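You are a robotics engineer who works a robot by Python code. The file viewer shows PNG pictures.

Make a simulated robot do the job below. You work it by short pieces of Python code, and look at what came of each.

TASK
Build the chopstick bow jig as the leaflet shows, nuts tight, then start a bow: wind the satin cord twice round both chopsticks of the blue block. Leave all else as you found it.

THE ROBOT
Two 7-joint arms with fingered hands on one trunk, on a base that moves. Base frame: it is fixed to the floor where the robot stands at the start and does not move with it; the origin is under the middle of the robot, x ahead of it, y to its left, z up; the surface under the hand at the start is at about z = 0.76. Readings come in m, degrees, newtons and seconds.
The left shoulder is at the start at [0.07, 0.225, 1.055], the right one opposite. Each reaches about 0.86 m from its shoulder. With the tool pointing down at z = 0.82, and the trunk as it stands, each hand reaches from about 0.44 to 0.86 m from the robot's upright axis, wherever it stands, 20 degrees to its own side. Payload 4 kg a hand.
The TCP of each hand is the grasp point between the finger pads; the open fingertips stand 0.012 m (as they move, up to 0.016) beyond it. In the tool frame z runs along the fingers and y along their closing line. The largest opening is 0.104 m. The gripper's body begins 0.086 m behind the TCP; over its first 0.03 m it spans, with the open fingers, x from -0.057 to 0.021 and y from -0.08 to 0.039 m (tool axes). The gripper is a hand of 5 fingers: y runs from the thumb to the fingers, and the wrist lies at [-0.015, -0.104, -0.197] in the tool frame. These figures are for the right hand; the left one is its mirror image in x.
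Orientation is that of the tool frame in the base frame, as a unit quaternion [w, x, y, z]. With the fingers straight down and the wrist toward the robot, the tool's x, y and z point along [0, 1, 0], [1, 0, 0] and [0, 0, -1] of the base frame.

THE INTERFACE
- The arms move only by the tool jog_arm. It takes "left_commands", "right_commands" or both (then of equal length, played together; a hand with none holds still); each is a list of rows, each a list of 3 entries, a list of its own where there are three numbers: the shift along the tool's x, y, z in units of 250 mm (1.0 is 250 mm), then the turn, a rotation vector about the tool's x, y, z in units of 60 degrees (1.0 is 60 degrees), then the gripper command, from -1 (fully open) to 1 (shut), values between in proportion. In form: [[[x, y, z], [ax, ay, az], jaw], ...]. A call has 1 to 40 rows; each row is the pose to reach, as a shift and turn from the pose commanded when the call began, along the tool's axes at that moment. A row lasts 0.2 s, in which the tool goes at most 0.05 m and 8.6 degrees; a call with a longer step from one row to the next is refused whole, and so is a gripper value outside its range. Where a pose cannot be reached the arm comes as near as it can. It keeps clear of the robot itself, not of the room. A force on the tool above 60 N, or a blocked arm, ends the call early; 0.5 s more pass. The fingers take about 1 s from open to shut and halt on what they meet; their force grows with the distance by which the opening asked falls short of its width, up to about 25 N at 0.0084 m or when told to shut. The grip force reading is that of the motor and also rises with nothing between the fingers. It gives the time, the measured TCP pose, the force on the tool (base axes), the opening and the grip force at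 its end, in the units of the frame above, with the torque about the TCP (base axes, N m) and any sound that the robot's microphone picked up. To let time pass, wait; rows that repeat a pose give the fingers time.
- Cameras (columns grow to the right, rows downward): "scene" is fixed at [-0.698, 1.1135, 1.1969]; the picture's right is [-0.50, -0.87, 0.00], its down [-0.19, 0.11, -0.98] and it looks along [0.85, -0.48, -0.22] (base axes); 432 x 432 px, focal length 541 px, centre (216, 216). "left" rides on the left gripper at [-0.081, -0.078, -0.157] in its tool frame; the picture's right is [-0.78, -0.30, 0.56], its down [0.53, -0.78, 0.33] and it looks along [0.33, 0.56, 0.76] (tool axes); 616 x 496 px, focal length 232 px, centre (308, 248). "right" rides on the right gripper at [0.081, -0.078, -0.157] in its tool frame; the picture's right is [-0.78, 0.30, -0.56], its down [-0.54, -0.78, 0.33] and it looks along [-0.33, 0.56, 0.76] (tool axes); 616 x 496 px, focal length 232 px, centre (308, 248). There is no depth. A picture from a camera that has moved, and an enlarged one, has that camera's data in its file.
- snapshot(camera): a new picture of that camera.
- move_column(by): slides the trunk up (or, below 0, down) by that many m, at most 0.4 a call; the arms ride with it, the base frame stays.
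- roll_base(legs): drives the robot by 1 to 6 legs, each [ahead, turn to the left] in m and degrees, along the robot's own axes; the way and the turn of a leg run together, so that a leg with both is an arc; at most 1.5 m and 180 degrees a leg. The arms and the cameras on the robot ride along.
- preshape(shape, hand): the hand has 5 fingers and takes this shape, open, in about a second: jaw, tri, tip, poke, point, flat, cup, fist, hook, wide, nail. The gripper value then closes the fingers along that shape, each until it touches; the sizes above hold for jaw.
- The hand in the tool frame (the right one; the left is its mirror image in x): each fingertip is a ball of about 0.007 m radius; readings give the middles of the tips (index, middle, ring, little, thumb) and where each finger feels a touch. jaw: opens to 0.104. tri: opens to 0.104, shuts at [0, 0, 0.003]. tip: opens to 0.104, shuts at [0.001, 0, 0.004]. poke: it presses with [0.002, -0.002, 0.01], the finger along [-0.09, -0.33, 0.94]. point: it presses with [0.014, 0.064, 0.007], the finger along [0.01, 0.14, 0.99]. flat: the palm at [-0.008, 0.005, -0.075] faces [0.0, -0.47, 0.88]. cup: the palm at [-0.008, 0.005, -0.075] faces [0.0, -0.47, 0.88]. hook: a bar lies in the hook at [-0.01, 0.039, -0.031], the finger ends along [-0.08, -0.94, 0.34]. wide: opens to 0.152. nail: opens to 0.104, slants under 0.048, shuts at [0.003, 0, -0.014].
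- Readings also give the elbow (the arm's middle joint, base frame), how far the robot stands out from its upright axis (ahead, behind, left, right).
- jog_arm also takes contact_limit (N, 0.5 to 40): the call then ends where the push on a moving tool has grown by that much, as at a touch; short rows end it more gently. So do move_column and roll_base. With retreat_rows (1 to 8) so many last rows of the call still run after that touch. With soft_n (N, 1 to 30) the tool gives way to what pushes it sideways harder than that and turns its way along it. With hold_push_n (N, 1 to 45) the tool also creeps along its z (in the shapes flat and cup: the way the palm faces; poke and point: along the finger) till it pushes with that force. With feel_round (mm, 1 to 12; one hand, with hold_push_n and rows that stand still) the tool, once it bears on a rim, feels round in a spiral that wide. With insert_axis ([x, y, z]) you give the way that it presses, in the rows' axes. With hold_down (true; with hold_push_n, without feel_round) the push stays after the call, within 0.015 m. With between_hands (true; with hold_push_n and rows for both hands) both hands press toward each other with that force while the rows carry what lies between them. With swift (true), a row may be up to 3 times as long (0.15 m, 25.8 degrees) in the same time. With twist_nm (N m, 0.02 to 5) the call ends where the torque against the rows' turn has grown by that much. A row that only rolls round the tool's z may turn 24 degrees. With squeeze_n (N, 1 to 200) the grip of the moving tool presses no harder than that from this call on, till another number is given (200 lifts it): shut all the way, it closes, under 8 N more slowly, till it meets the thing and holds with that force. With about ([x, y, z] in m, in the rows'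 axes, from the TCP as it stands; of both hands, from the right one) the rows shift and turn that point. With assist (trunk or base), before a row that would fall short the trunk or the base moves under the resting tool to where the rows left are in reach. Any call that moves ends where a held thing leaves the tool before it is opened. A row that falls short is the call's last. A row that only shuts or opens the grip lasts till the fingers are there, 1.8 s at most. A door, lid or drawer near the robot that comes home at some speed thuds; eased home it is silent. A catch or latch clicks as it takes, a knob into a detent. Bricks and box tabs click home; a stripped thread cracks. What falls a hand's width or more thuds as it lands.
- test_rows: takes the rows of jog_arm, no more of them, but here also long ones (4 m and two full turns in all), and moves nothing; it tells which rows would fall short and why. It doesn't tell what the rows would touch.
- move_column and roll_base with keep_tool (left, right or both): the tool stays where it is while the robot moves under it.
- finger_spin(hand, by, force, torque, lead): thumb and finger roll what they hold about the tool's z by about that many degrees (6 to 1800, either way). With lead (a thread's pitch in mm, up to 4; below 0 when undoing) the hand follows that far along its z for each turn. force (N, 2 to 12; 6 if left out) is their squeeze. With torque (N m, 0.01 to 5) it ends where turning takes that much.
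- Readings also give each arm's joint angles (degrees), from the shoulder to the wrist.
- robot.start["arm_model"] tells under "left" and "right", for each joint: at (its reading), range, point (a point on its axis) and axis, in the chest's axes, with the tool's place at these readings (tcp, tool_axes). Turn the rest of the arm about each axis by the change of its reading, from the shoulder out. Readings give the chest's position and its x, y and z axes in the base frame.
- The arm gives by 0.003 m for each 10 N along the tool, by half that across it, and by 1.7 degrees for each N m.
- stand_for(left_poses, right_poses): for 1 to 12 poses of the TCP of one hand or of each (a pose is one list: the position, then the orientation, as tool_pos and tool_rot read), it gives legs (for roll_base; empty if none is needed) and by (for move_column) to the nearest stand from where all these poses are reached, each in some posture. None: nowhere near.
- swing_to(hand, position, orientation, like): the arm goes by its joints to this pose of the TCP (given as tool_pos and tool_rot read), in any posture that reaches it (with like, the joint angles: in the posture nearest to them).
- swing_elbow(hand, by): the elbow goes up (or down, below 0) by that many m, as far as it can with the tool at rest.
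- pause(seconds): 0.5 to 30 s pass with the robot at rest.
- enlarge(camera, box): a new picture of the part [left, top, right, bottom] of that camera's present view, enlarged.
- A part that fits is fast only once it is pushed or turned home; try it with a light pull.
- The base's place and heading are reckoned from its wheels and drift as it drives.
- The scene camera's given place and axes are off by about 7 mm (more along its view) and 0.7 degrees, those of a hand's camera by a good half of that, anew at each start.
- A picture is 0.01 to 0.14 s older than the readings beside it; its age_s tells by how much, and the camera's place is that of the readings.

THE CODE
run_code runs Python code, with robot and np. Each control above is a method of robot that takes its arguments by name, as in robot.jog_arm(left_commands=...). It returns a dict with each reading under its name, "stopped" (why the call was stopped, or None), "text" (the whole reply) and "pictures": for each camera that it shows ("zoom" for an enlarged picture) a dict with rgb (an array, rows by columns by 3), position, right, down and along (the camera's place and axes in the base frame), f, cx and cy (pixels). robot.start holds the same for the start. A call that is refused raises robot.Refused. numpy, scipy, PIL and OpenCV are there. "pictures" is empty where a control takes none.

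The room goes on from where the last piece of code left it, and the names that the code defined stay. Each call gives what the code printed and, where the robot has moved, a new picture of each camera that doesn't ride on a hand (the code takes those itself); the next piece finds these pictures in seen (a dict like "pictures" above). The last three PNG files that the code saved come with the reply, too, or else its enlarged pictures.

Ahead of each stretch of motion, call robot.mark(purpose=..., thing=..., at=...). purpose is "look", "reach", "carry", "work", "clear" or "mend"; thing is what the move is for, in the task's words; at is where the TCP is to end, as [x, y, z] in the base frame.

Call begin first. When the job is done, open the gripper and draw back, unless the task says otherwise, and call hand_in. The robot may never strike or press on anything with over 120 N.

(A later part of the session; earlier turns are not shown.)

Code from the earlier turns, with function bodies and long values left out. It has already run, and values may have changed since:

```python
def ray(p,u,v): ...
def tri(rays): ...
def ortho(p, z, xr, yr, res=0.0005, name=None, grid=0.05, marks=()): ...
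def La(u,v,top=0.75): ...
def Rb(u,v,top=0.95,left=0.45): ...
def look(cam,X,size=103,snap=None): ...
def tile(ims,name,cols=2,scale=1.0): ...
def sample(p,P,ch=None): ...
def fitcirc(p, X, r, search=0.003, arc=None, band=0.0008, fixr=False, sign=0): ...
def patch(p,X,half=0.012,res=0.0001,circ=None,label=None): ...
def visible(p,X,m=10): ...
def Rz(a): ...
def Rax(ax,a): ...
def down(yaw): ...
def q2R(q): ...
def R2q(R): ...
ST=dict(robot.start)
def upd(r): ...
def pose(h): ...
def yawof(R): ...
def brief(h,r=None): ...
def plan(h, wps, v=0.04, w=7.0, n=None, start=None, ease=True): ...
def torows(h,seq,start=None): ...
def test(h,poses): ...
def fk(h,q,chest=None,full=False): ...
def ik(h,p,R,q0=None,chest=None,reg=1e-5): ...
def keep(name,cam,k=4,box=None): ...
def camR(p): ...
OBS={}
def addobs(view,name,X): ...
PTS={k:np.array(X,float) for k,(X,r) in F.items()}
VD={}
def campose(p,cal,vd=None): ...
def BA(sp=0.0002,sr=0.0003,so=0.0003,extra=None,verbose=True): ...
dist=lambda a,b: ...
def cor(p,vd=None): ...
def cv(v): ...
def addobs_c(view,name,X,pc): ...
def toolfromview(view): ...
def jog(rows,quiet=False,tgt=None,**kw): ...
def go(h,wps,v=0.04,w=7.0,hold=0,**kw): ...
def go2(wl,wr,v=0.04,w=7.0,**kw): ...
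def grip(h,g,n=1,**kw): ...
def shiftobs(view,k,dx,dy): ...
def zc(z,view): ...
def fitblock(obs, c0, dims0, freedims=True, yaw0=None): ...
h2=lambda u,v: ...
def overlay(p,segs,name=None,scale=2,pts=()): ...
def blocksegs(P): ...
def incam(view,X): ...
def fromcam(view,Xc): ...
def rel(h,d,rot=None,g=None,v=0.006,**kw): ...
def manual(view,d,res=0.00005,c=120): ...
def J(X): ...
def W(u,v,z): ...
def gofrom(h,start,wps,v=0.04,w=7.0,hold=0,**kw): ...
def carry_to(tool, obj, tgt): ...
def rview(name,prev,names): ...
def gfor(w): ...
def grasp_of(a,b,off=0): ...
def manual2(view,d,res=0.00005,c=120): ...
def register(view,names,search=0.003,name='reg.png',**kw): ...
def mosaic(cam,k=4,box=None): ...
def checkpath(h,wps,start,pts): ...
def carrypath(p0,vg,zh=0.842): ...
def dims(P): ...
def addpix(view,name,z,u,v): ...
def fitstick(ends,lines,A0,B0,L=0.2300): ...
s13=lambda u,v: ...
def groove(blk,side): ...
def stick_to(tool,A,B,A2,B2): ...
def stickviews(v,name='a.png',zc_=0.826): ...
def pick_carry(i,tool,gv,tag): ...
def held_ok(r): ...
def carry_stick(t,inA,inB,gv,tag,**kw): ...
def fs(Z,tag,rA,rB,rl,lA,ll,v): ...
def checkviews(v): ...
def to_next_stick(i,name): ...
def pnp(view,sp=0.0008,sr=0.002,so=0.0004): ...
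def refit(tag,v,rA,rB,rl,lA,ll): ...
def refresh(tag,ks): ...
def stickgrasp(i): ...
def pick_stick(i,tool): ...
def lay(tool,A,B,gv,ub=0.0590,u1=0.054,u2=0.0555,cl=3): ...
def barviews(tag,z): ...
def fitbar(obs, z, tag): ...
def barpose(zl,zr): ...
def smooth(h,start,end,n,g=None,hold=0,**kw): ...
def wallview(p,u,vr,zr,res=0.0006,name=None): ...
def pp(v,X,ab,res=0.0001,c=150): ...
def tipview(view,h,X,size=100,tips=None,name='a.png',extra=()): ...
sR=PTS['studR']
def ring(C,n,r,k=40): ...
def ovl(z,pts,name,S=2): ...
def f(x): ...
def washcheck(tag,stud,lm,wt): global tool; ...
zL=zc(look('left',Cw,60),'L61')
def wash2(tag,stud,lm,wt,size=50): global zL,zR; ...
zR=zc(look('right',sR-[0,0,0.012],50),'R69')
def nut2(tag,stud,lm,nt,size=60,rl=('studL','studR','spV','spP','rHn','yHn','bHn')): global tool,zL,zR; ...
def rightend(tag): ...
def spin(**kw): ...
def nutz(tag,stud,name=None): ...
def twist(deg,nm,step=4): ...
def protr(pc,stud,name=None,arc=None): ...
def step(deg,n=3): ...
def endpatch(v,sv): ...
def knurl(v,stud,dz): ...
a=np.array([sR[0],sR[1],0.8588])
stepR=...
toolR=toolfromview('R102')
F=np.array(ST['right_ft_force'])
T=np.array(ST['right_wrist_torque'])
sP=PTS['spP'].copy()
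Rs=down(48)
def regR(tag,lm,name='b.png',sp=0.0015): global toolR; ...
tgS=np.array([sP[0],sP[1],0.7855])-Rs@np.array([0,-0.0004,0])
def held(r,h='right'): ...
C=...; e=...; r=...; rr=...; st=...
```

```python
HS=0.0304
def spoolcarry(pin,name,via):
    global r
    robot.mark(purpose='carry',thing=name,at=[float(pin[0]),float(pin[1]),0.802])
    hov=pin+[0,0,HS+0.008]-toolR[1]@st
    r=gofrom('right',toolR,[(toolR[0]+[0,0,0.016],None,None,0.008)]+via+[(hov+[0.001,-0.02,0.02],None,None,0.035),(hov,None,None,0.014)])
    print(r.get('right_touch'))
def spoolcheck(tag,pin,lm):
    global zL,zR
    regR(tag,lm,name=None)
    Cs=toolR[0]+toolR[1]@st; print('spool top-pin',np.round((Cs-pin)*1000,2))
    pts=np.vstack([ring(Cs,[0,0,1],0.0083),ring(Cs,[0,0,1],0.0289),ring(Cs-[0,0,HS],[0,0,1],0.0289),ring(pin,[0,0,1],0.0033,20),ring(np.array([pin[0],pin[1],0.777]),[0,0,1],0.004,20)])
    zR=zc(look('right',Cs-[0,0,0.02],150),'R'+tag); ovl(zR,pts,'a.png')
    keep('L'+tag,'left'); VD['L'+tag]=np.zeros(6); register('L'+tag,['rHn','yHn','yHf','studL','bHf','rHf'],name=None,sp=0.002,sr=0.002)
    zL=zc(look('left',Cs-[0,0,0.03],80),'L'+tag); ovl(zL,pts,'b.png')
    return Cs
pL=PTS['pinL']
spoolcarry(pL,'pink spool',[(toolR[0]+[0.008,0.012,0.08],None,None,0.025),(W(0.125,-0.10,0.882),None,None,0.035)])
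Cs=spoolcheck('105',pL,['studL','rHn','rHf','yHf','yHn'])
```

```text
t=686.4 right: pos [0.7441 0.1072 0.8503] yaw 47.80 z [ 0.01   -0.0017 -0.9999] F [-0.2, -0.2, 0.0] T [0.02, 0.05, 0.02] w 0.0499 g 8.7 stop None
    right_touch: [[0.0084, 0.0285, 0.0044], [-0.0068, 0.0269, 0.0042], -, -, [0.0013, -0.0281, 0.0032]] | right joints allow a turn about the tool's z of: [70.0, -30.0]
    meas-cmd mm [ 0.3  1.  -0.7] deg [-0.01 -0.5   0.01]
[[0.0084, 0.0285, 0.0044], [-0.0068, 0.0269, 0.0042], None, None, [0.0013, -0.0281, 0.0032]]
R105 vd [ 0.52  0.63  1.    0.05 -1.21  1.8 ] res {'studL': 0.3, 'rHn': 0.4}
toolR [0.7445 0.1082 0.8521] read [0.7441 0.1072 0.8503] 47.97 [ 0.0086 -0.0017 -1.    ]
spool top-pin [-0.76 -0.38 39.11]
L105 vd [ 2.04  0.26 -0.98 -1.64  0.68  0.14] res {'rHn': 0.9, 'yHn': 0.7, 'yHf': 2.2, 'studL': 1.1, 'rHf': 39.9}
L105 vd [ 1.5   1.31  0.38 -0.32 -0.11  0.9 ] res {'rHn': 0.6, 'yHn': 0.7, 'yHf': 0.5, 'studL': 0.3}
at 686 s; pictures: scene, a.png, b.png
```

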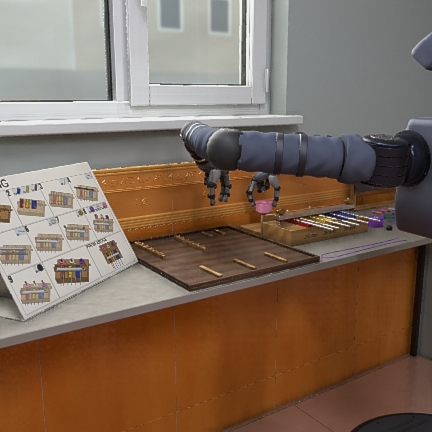

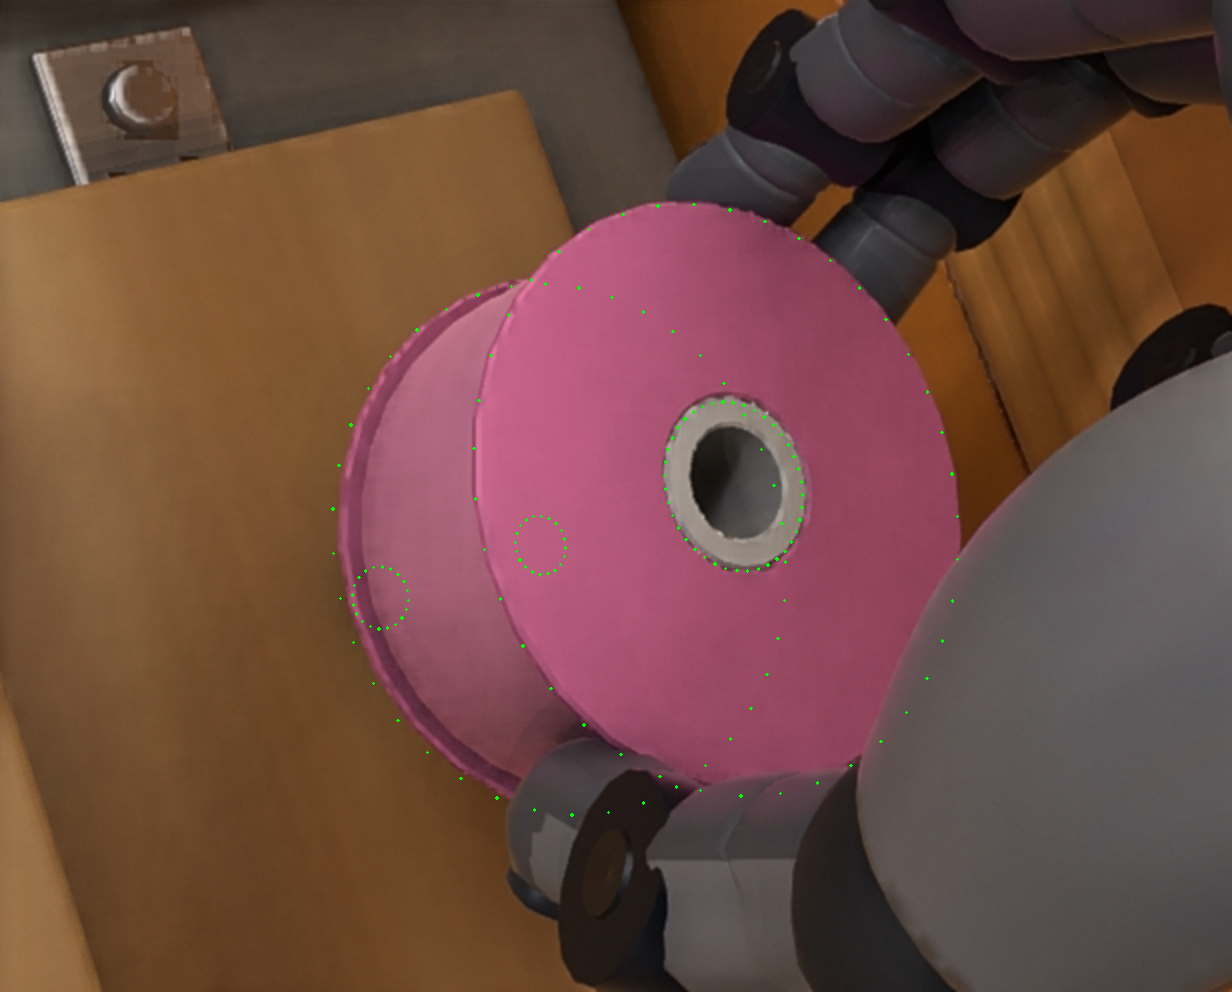

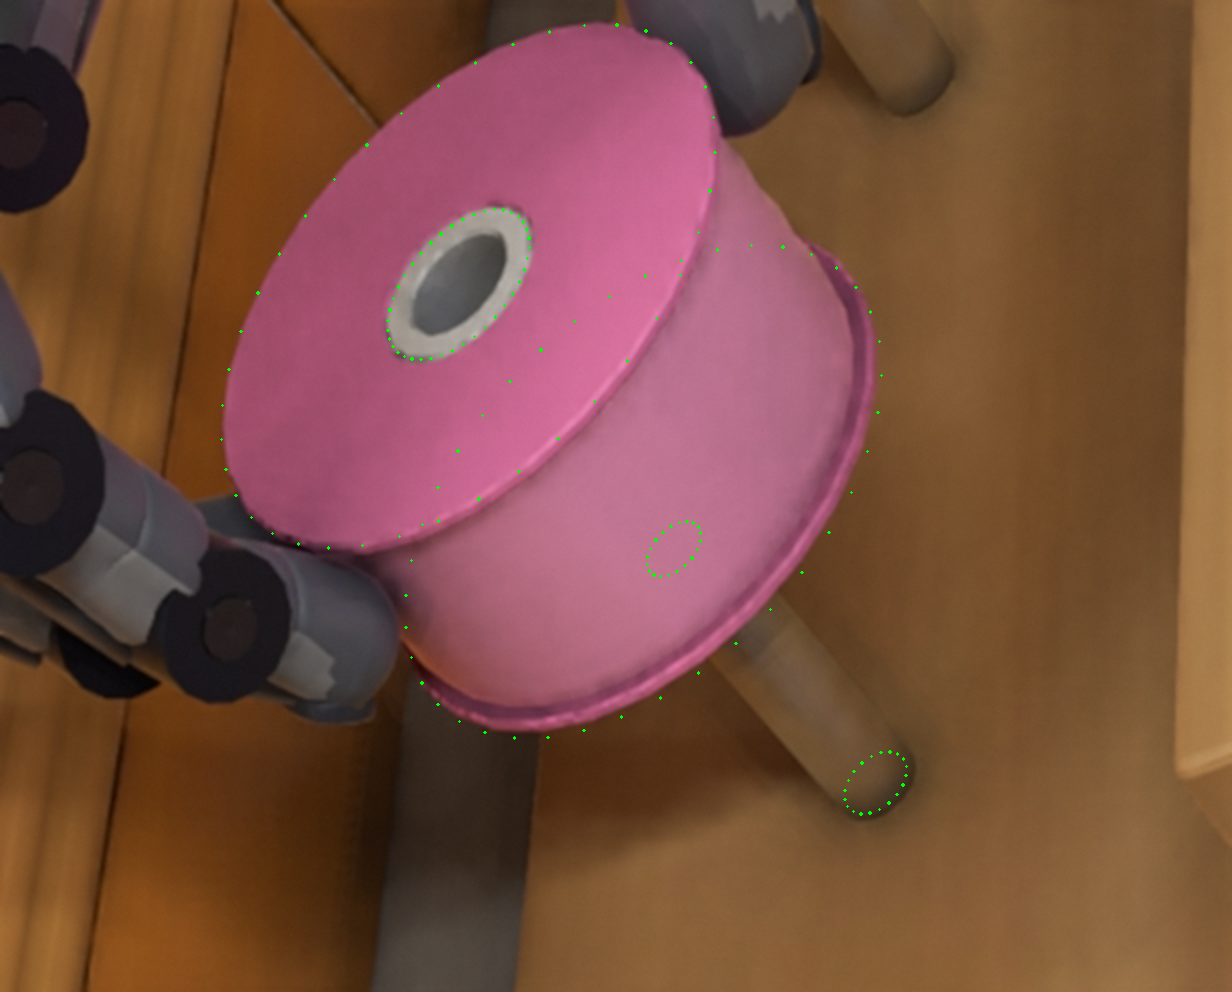

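```python
def spooldown(pin,Rg):
    global r
    p=lambda dz: pin+[0,0,HS+dz]-Rg@st
    r=gofrom('right',toolR,[(p(0.003),Rg,None,0.003),(p(-0.005),Rg,None,0.002),(p(-0.036),Rg,None,0.005),(p(-0.046),Rg,None,0.002)],contact_limit=3)
Rg=toolfromview('R104')[1]
spooldown(pL,Rg)
Cs=spoolcheck('106',pL,['studL','rHn','rHf','yHf','yHn'])
```

```text
t=690.5 right: pos [0.7434 0.1077 0.7994] yaw 47.80 z [-0.0134 -0.0013 -0.9999] F [-0.6, 0.1, -0.2] T [0.05, 0.0, -0.02] w 0.0505 g 9.3 stop stopped in row 18 (right hand): the force on the tool changed by as much as was asked; the commanded pose now lies on the row's line, as far along as the tool got
    right_touch: [[0.0077, 0.0273, 0.0038], [-0.0075, 0.0269, 0.0026], -, -, [-0.0001, -0.0274, 0.0033]] | right joints allow a turn about the tool's z of: [70.0, -20.0] | stopped in row 18 (right hand): the force on the tool changed by as much as was asked; the commanded pose now lies on the row's line, as far along as the tool got
    meas-cmd mm [0. 0. 0.] deg [0. 0. 0.]
R106 vd [ 0.47 -0.52  0.5   0.81 -1.77  3.39] res {'studL': 0.3, 'rHf': 0.4}
toolR [0.7443 0.1098 0.8002] read [0.7434 0.1077 0.7994] 48.07 [-0.0122 -0.002  -0.9999]
spool top-pin [ -0.86   1.22 -12.73]
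L106 vd [ 1.68  1.08  0.45 -0.43 -0.13  0.63] res {'rHn': 0.8, 'yHn': 0.7, 'yHf': 0.4, 'studL': 0.3}
at 691 s; pictures: scene, a.png, b.png
```

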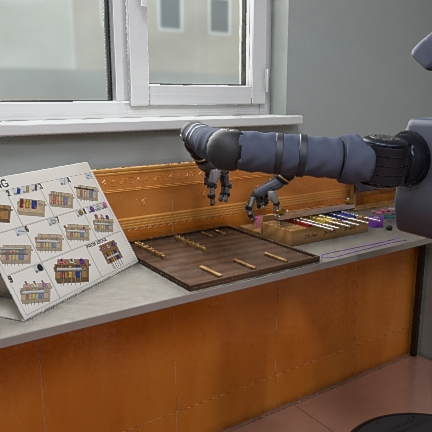

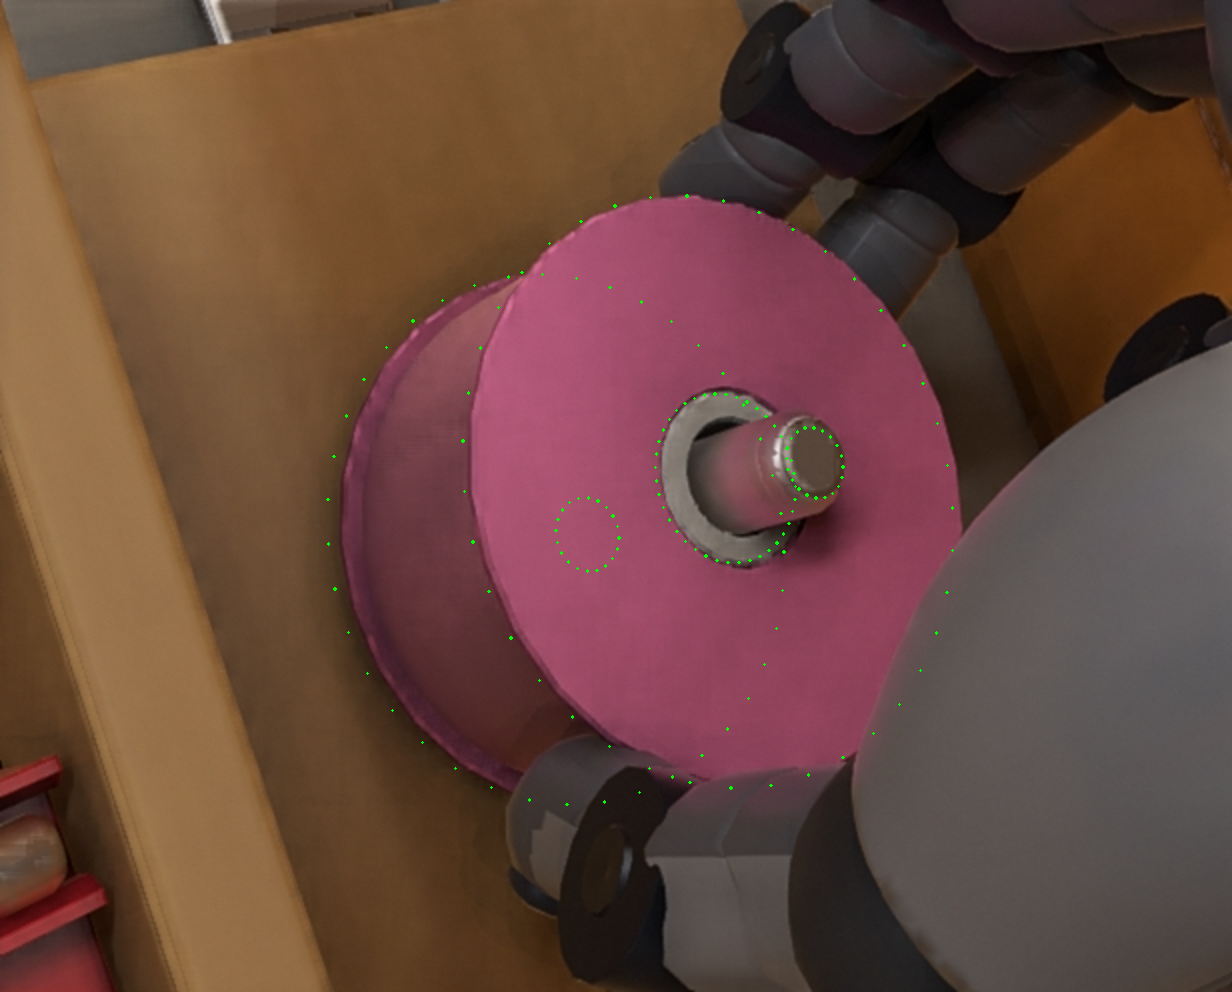

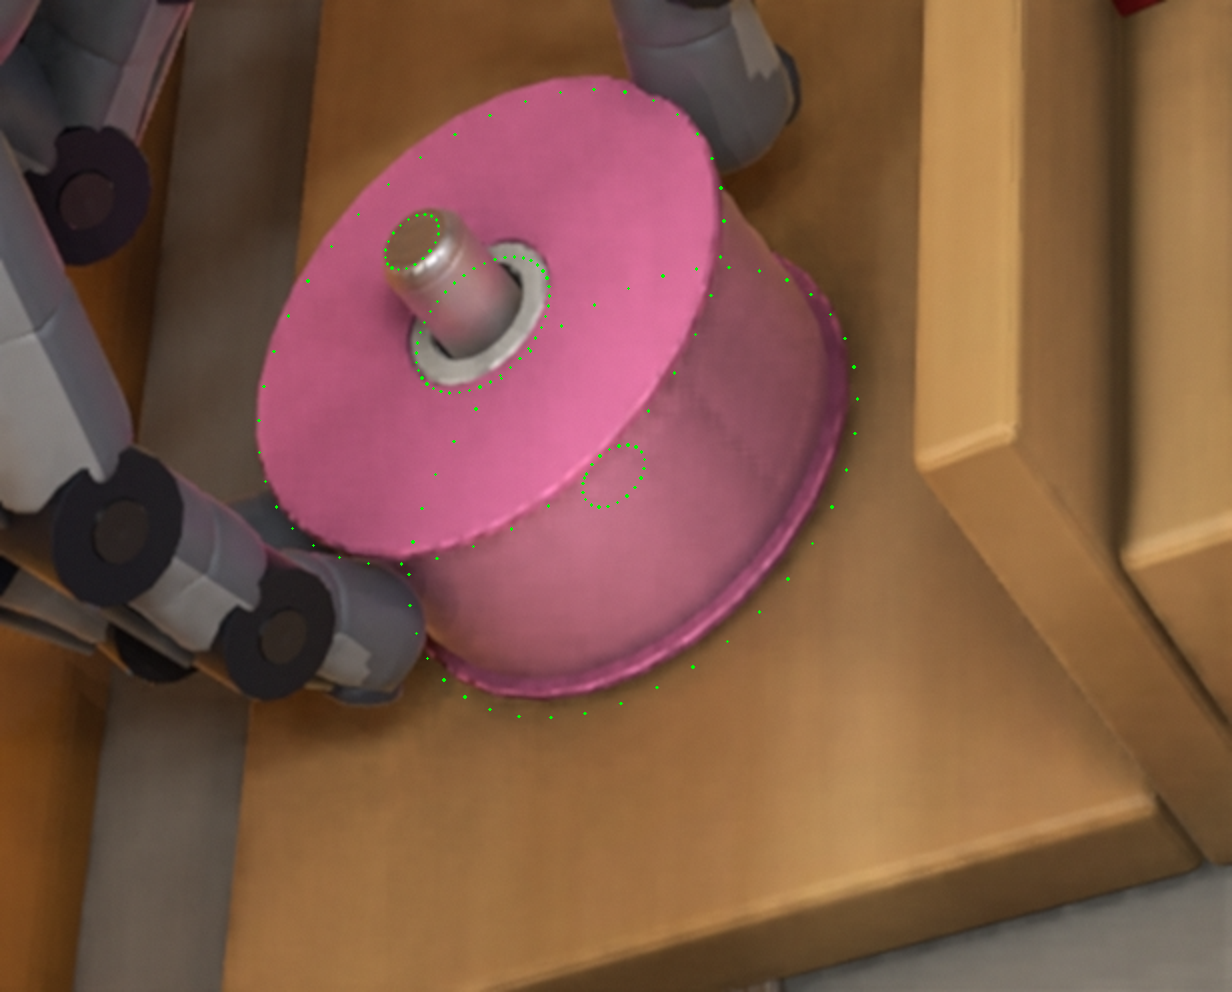

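```python
robot.mark(purpose='clear',thing='pink spool',at=[float(x) for x in toolR[0]+[0,0,0.045]])
r=grip('right',gfor(0.070),n=1)
sW=PTS['spW'].copy(); tgS=np.array([sW[0],sW[1],0.7860])
C,rr,e=fitcirc(cv('R103'),sW,0.0083,search=0.003,band=0.0004); print(C-sW,rr,e)
r=gofrom('right',toolR,[(toolR[0]+[0,0,0.045],Rs,None,0.014)])
robot.mark(purpose='reach',thing='white spool',at=[float(x) for x in tgS])
r=go('right',[(W(0.132,-0.02,0.862),Rs,None,0.035),(W(0.135,-0.19,0.858),Rs,None,0.04),(tgS+[-0.012,0,0.04],Rs,None,0.025)])
regR('107',['spW','spV','studR','bHn','bHf','yHn','pinR'])
C,rr,e=fitcirc(cv('R107'),sW,0.0289,search=0.003,band=0.001); print('spool',C-sW,rr,e)
z=tipview('R107','right',toolR[0]-[0,0,0.02],200,extra=ring(sW,[0,0,1],0.0289))
z=look('scene',toolR[0]+[0,0,0.04],70); ovl(z,[],'c.png',S=2)
```

```text
t=692.0 right: pos [0.7435 0.1077 0.7995] yaw 47.81 z [-0.0159 -0.0024 -0.9999] F [-0.4, -0.7, 0.3] T [0.02, 0.03, 0.0] w 0.0708 g 0.0 stop None
    left_mean force: [-0.08, -0.01, -0.13] | right_mean force: [0.17, 0.05, 0.0] | right joints allow a turn about the tool's z of: [70.0, -20.0]
    meas-cmd mm [0.1 0.  0.1] deg [-0.07  0.15  0.  ]
[0.0003 0.002  0.    ] 0.008316729383857389 4.858465988179589e-05
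t=693.5 right: pos [0.7437 0.1079 0.8468] yaw 47.80 z [ 0.0007  0.0019 -1.    ] F [0.6, -0.2, -0.6] T [0.01, 0.0, 0.0] w 0.0708 g 0.1 stop None
    right joints allow a turn about the tool's z of: [70.0, -30.0]
    meas-cmd mm [0.2 0.2 2.4] deg [ 0.07 -0.11  0.07]
t=696.3 right: pos [ 0.7825 -0.2401  0.828 ] yaw 48.06 z [ 0.0019 -0.0007 -1.    ] F [-0.1, 0.4, -0.8] T [0.0, -0.03, 0.03] w 0.0708 g 0.0 stop None
    right joints allow a turn about the tool's z of: [140.0, -20.0]
    meas-cmd mm [1.8 0.  2. ] deg [-0.04 -0.11  0.06]
R107 vd [-0.16  0.03  3.68 -1.26 -0.95 -9.46] res {'spW': 2.4, 'bHf': 2.2, 'pinR': 6.5}
R107 vd [ 0.46 -0.76  3.64  1.29  1.24 -8.7 ] res {'spW': 0.4, 'bHf': 0.5}
toolR [ 0.7817 -0.2419  0.8311] read [ 0.7825 -0.2401  0.828 ] 47.57 [ 0.0029 -0.0014 -1.    ]
spool [ 0.0001 -0.0001  0.    ] 0.029304025323015546 4.465296345475123e-05
at 696 s; pictures: scene, b.png, a.png, c.png
```

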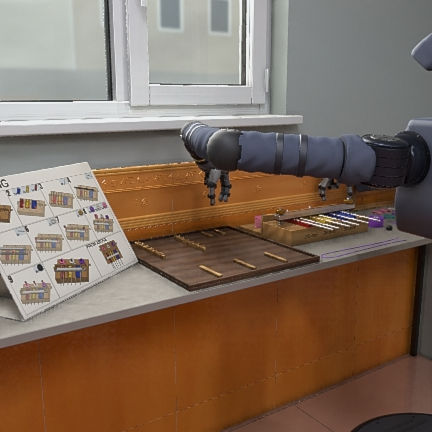

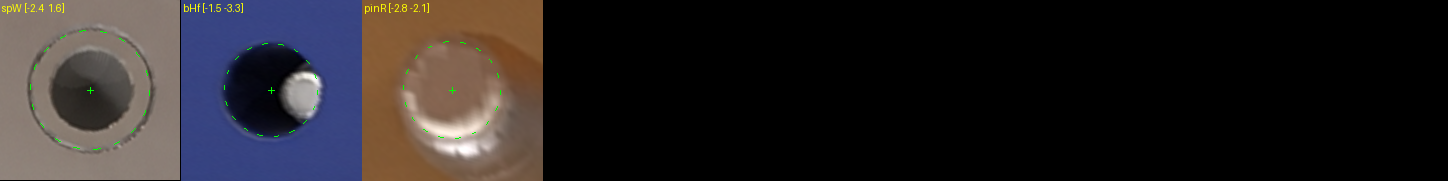

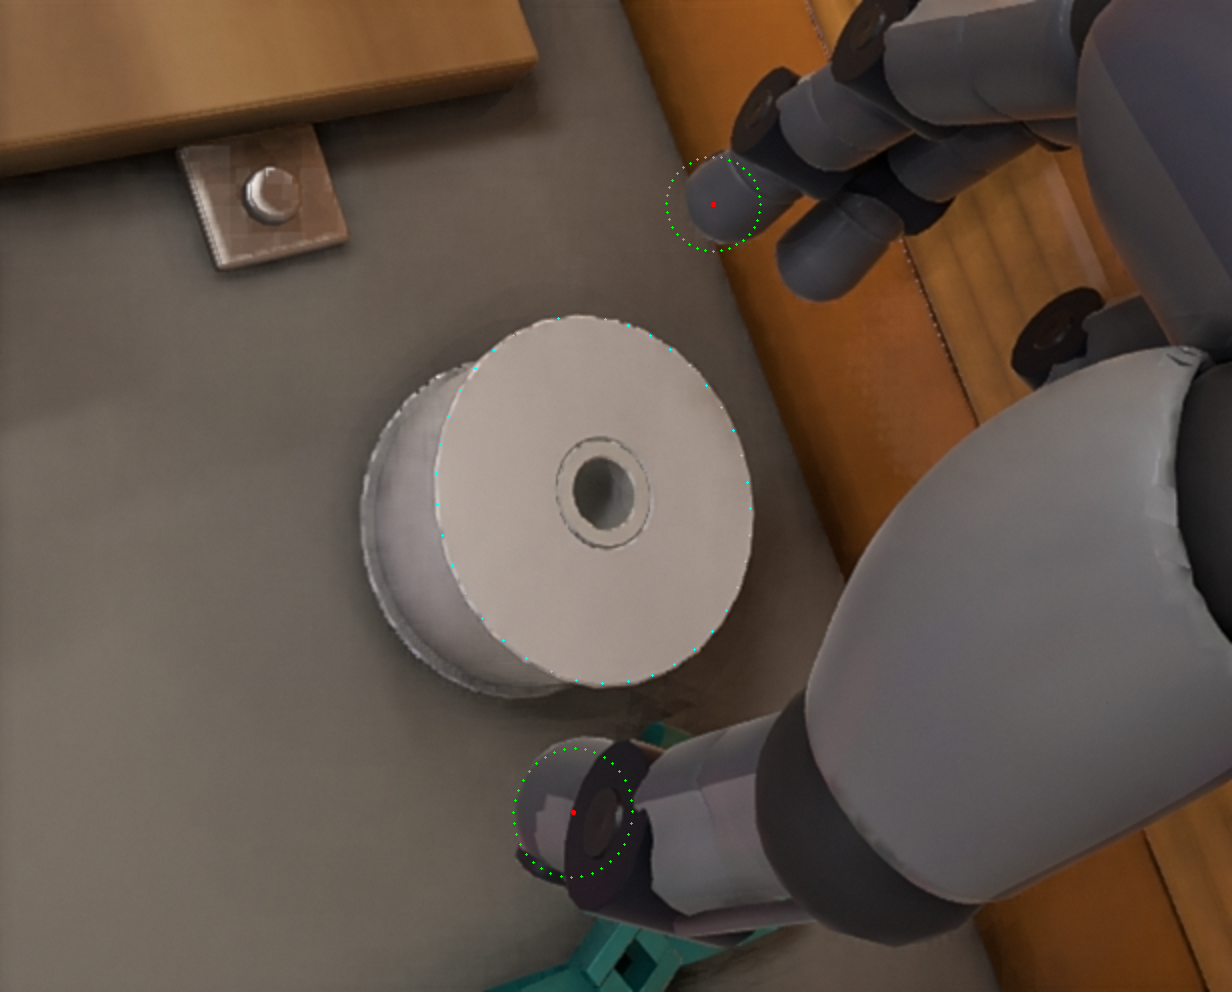

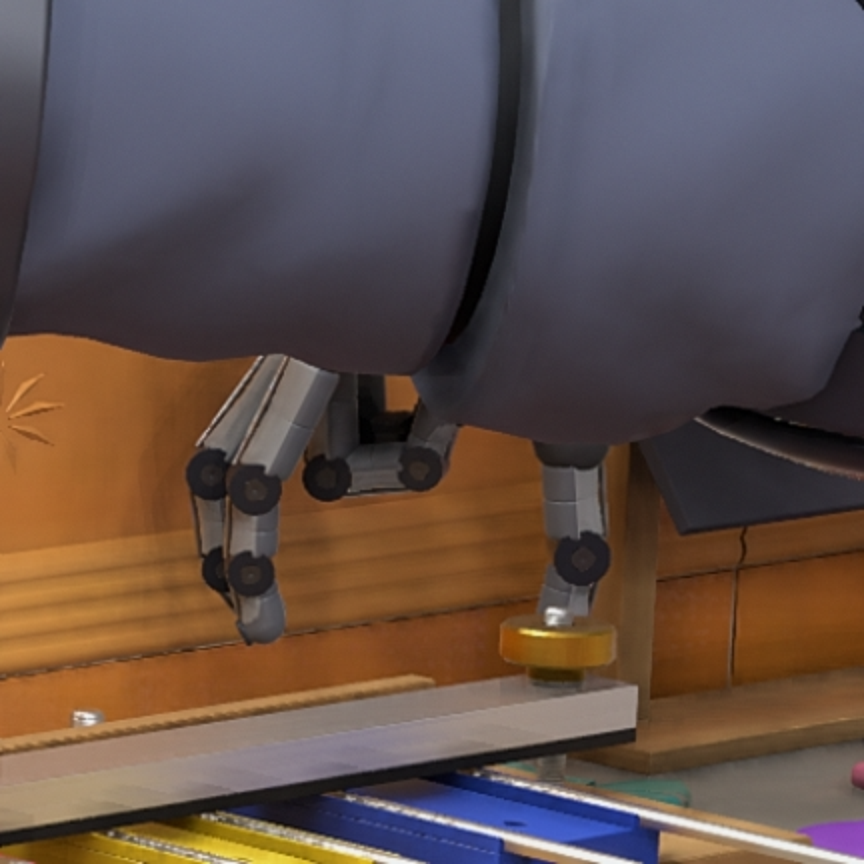

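```python
PTS['spW']=sW+np.array([0.0003,0.002,0]); sW=PTS['spW'].copy()
for k in [k for k in OBS if k[0]=='R107']: del OBS[k]
VD['R107']=np.zeros(6); register('R107',['spW','bHf'],name=None,sp=0.0015,sr=0.0021,search=0.004); toolR=toolfromview('R107'); print(toolR[0])
C,rr,e=fitcirc(cv('R107'),sW,0.0289,search=0.003,band=0.001); print('spool',C-sW,rr,e)
tips=[sW+Rs@np.array(t) for t in([0.009,0.042,0],[-0.009,0.042,0],[0,-0.042,0])]
i1=ortho(cv('R107'),0.766,(0.70,0.87),(-0.36,-0.18),0.0003,None,0.05,marks=tips)
i2=ortho(cv('L51'),0.766,(0.70,0.87),(-0.36,-0.18),0.0003,None,0.05,marks=tips)
i3=ortho(cv('L87'),0.766,(0.70,0.87),(-0.36,-0.18),0.0003,None,0.05,marks=tips)
tile([i1,i2,i3],'a.png',3)
```

```text
R107 vd [ 1.27  0.49  2.45  1.17  0.32 -2.57] res {'spW': 0.2, 'bHf': 0.3}
[ 0.7827 -0.2399  0.83  ]
spool [ 0.0001 -0.0001  0.    ] 0.029135696633546322 4.706307360808784e-05
at 696 s; pictures: a.png
```

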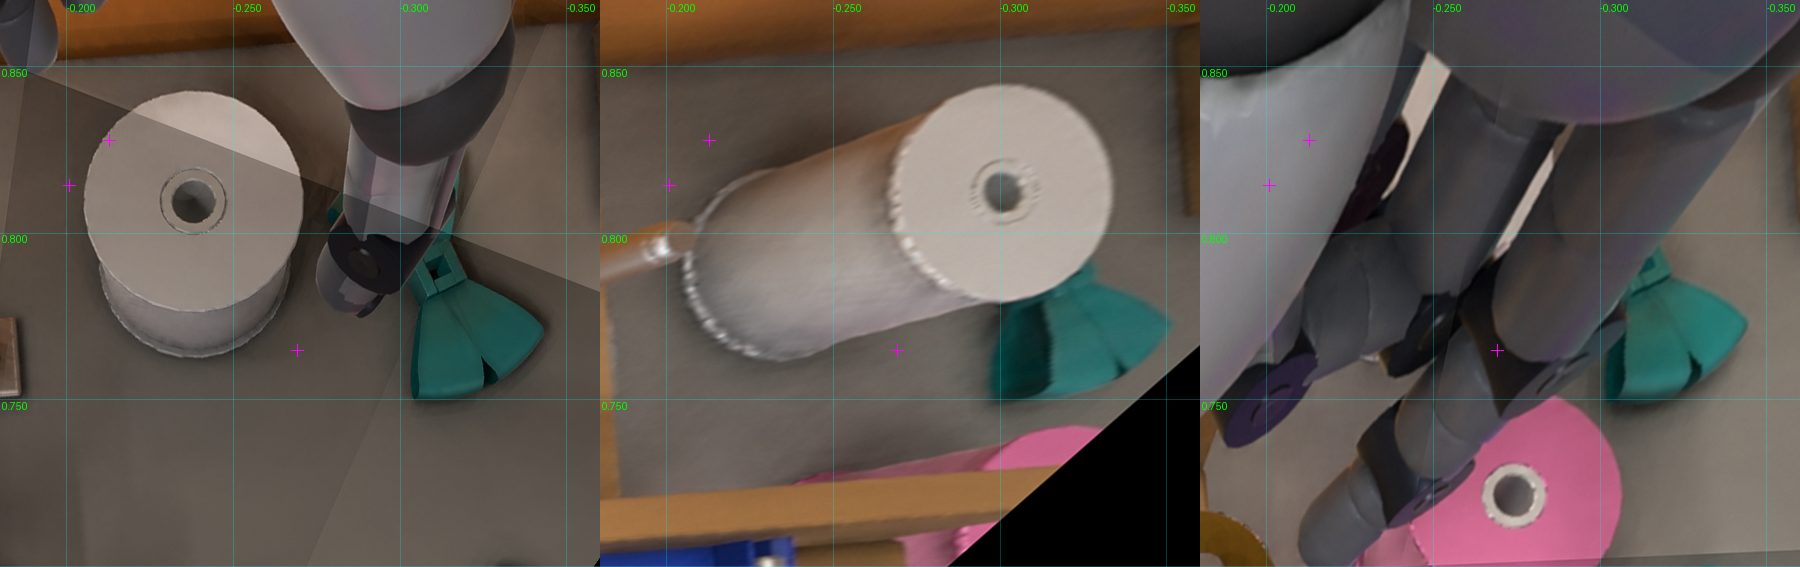

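```python
def spoolgrab(S,tag,lm):
    global r,st,Rg
    tg_=np.array([S[0],S[1],0.7860])-Rs@np.array([0,-0.0002,0])
    r=gofrom('right',toolR,[(tg_+[0,0,0.022],Rs,None,0.01),(tg_+[0,0,0.008],Rs,None,0.008),(tg_,Rs,None,0.005)],contact_limit=3)
    if r['stopped']: return False
    r=grip('right',1.0,n=1,squeeze_n=9)
    regR(tag,lm,name=None)
    C,rr,e=fitcirc(cv('R'+tag),S,0.0289,search=0.004,band=0.001); print(C-S,rr,e)
    st=toolR[1].T@(C-toolR[0]); Rg=toolR[1]; print('spool top in tool',st)
    return held(r)
if spoolgrab(sW,'108',['bHf']):
    pM=PTS['pinM']
    spoolcarry(pM,'white spool',[(toolR[0]+[-0.012,0.008,0.075],None,None,0.025),(W(0.135,-0.11,0.872),None,None,0.035)])
    Cs=spoolcheck('109',pM,['studL','rHn','rHf','yHf','yHn'])
```

```text
t=698.6 right: pos [ 0.7927 -0.2381  0.7828] yaw 48.06 z [ 0.0019 -0.0007 -1.    ] F [0.2, -0.5, -0.6] T [0.02, 0.01, -0.01] w 0.0708 g 0.0 stop None
    right joints allow a turn about the tool's z of: [130.0, -10.0]
    meas-cmd mm [ 1.7 -0.1  0.8] deg [-0.13 -0.33 -0.02]
t=699.9 right: pos [ 0.7927 -0.2383  0.7832] yaw 48.06 z [ 0.0037 -0.0014 -1.    ] F [0.9, 0.9, 0.3] T [0.02, 0.01, 0.0] w 0.0514 g 9.3 stop None
    left_mean force: [0.26, -0.12, 0.31] | right_mean force: [0.2, -0.01, 0.03] | right_touch: [[0.0081, 0.0254, 0.0042], [-0.0071, 0.0247, 0.0036], -, -, [0.0006, -0.03, 0.0035]] | right joints allow a turn about the tool's z of: [130.0, -10.0]
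    meas-cmd mm [ 1.7 -0.3  1.2] deg [-0.17 -0.43 -0.02]
R108 vd [ 1.24  0.53  0.55  0.29 -0.25 -0.37] res {'bHf': 0.0}
toolR [ 0.7935 -0.2379  0.7842] read [ 0.7927 -0.2383  0.7832] 48.02 [ 0.0029 -0.0018 -1.    ]
[-0.0007 -0.0004  0.    ] 0.028970065631018737 4.720048865312909e-05
spool top in tool [ 0.0005 -0.0012 -0.0078]
t=703.2 right: pos [0.7528 0.006  0.8494] yaw 47.91 z [-0.0019  0.0007 -1.    ] F [0.1, 0.5, -0.3] T [0.0, -0.01, 0.01] w 0.0488 g 9.4 stop None
    right_touch: [[0.0083, 0.0264, 0.0044], [-0.0081, 0.0262, 0.0039], -, -, [0.0007, -0.0301, 0.0024]] | right joints allow a turn about the tool's z of: [110.0, -40.0]
    meas-cmd mm [0.5 1.4 1.1] deg [-0.05 -0.11 -0.17]
[[0.0083, 0.0264, 0.0044], [-0.0081, 0.0262, 0.0039], None, None, [0.0007, -0.0301, 0.0024]]
R109 vd [ 0.18  0.81  0.17  0.05 -0.33  0.73] res {'studL': 0.4, 'rHf': 0.8, 'yHf': 0.4}
toolR [0.7531 0.0057 0.8507] read [0.7528 0.006  0.8494] 48.07 [-0.0021  0.0015 -1.    ]
spool top-pin [-1.45  0.7  39.69]
L109 vd [ 2.23  0.13 -0.7  -1.44  0.89  0.04] res {'rHn': 0.7, 'yHn': 0.7, 'yHf': 2.2, 'studL': 1.1, 'rHf': 36.3}
L109 vd [ 1.7   1.17  0.65 -0.13  0.13  0.79] res {'rHn': 0.6, 'yHn': 0.7, 'yHf': 0.6, 'studL': 0.2}
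at 703 s; pictures: scene, a.png, b.png
```

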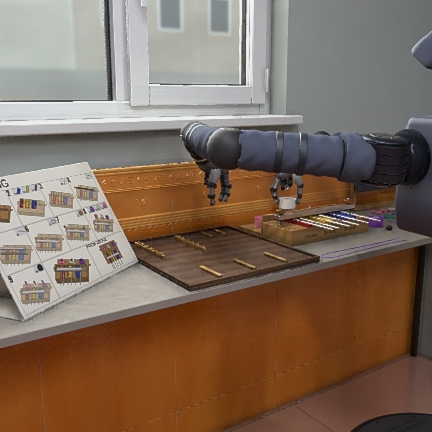

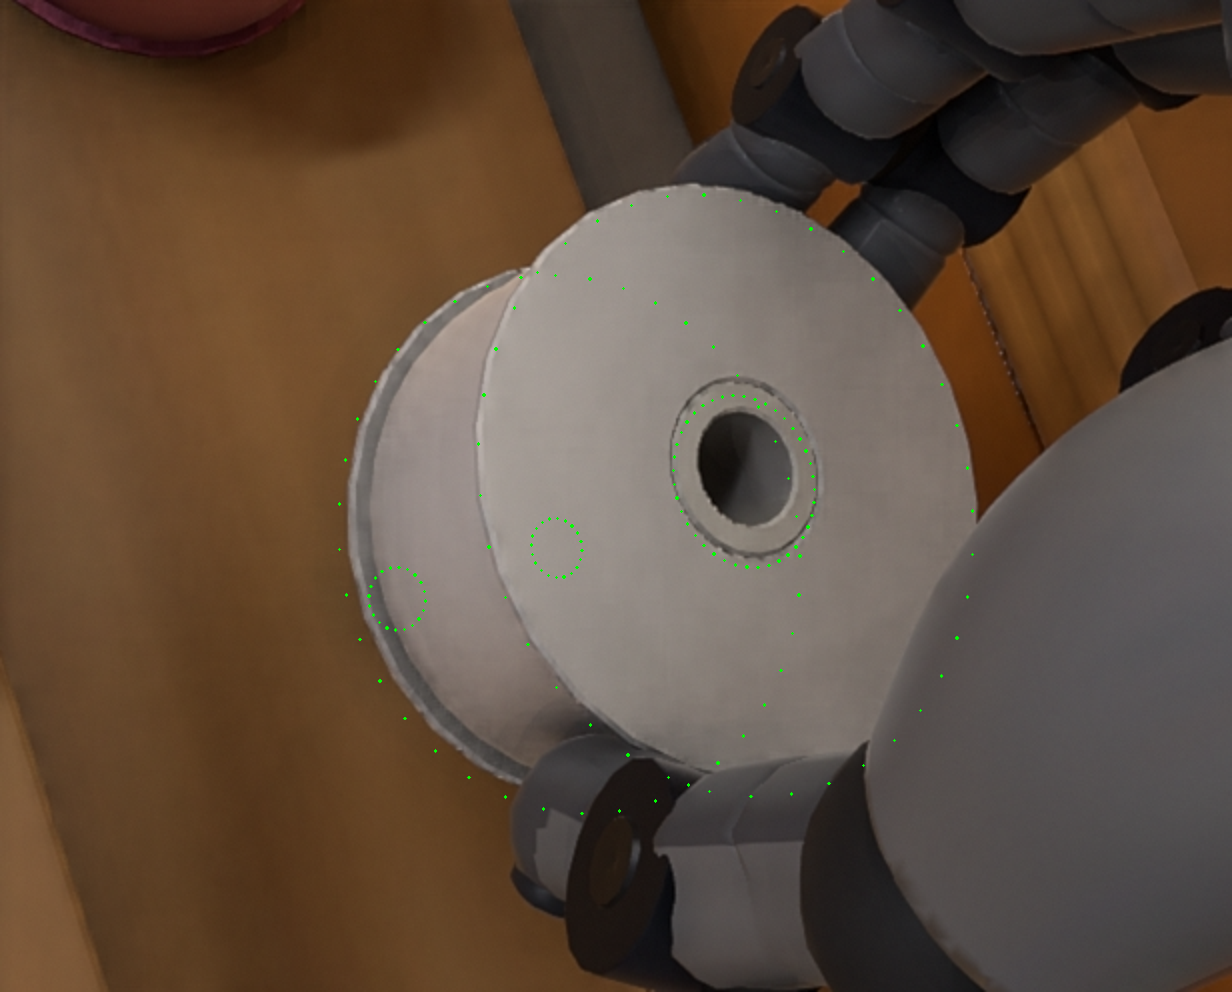

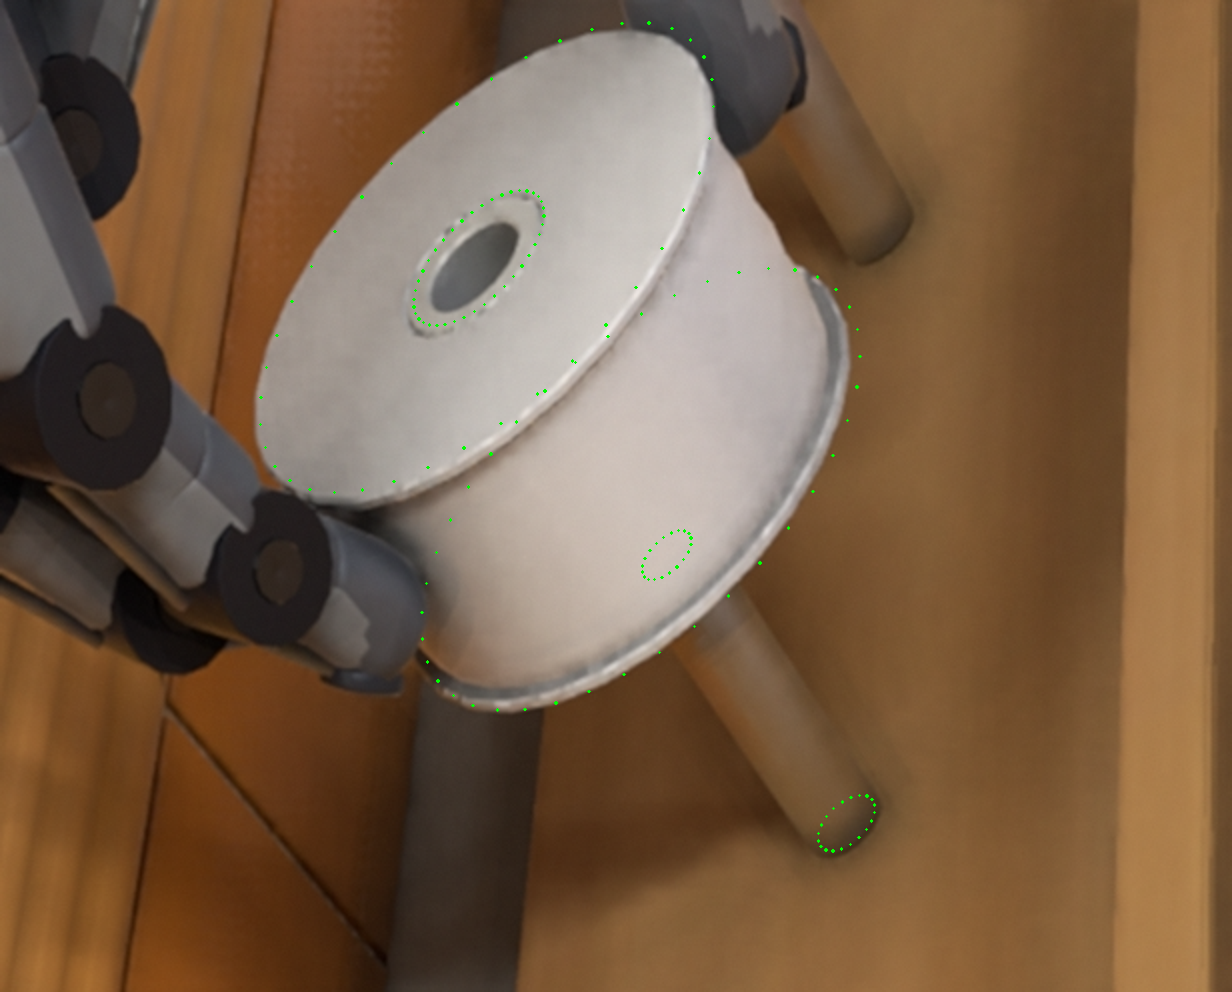

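```python
X,e=tri([ray(zR,745/2,468/2),ray(zL,475/2,267/2)]); print((X-pM)*1000,e)
st=toolR[1].T@(X-toolR[0]); print(st)
spooldown(pM,Rg)
Cs=spoolcheck('110',pM,['studL','rHn','rHf','yHf','yHn'])
```

```text
[-1.1619  1.825  39.7094] [6.805722717459397e-05, 6.805722717462865e-05]
[ 0.0011 -0.0002 -0.0078]
t=707.5 right: pos [0.7551 0.0035 0.7985] yaw 48.06 z [ 0.003  -0.0033 -1.    ] F [-0.2, -0.2, 1.5] T [0.04, -0.01, -0.02] w 0.0488 g 8.5 stop stopped in row 19 (right hand): the force on the tool changed by as much as was asked; the commanded pose now lies on the row's line, as far along as the tool got
    right_touch: [[0.0074, 0.0267, 0.0028], [-0.0081, 0.025, 0.0035], -, -, [0.0019, -0.0306, 0.0033]] | right joints allow a turn about the tool's z of: [110.0, -30.0] | stopped in row 19 (right hand): the force on the tool changed by as much as was asked; the commanded pose now lies on the row's line, as far along as the tool got
    meas-cmd mm [0. 0. 0.] deg [0. 0. 0.]
R110 vd [ 0.94  0.87  1.66  0.46 -0.2  -0.31] res {'rHf': 0.1, 'yHf': 0.0}
toolR [0.755  0.0034 0.7987] read [0.7551 0.0035 0.7985] 48.1 [ 0.0056 -0.0047 -1.    ]
spool top-pin [  0.63  -0.38 -12.38]
L110 vd [ 2.03 -0.07 -0.78 -1.58  0.68  0.25] res {'rHn': 0.8, 'yHn': 0.7, 'yHf': 2.4, 'studL': 1.0, 'rHf': 35.5}
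L110 vd [ 1.47  0.99  0.6  -0.25 -0.11  1.05] res {'rHn': 0.7, 'yHn': 0.7, 'yHf': 0.6, 'studL': 0.3}
at 708 s; pictures: scene, a.png, b.png
```

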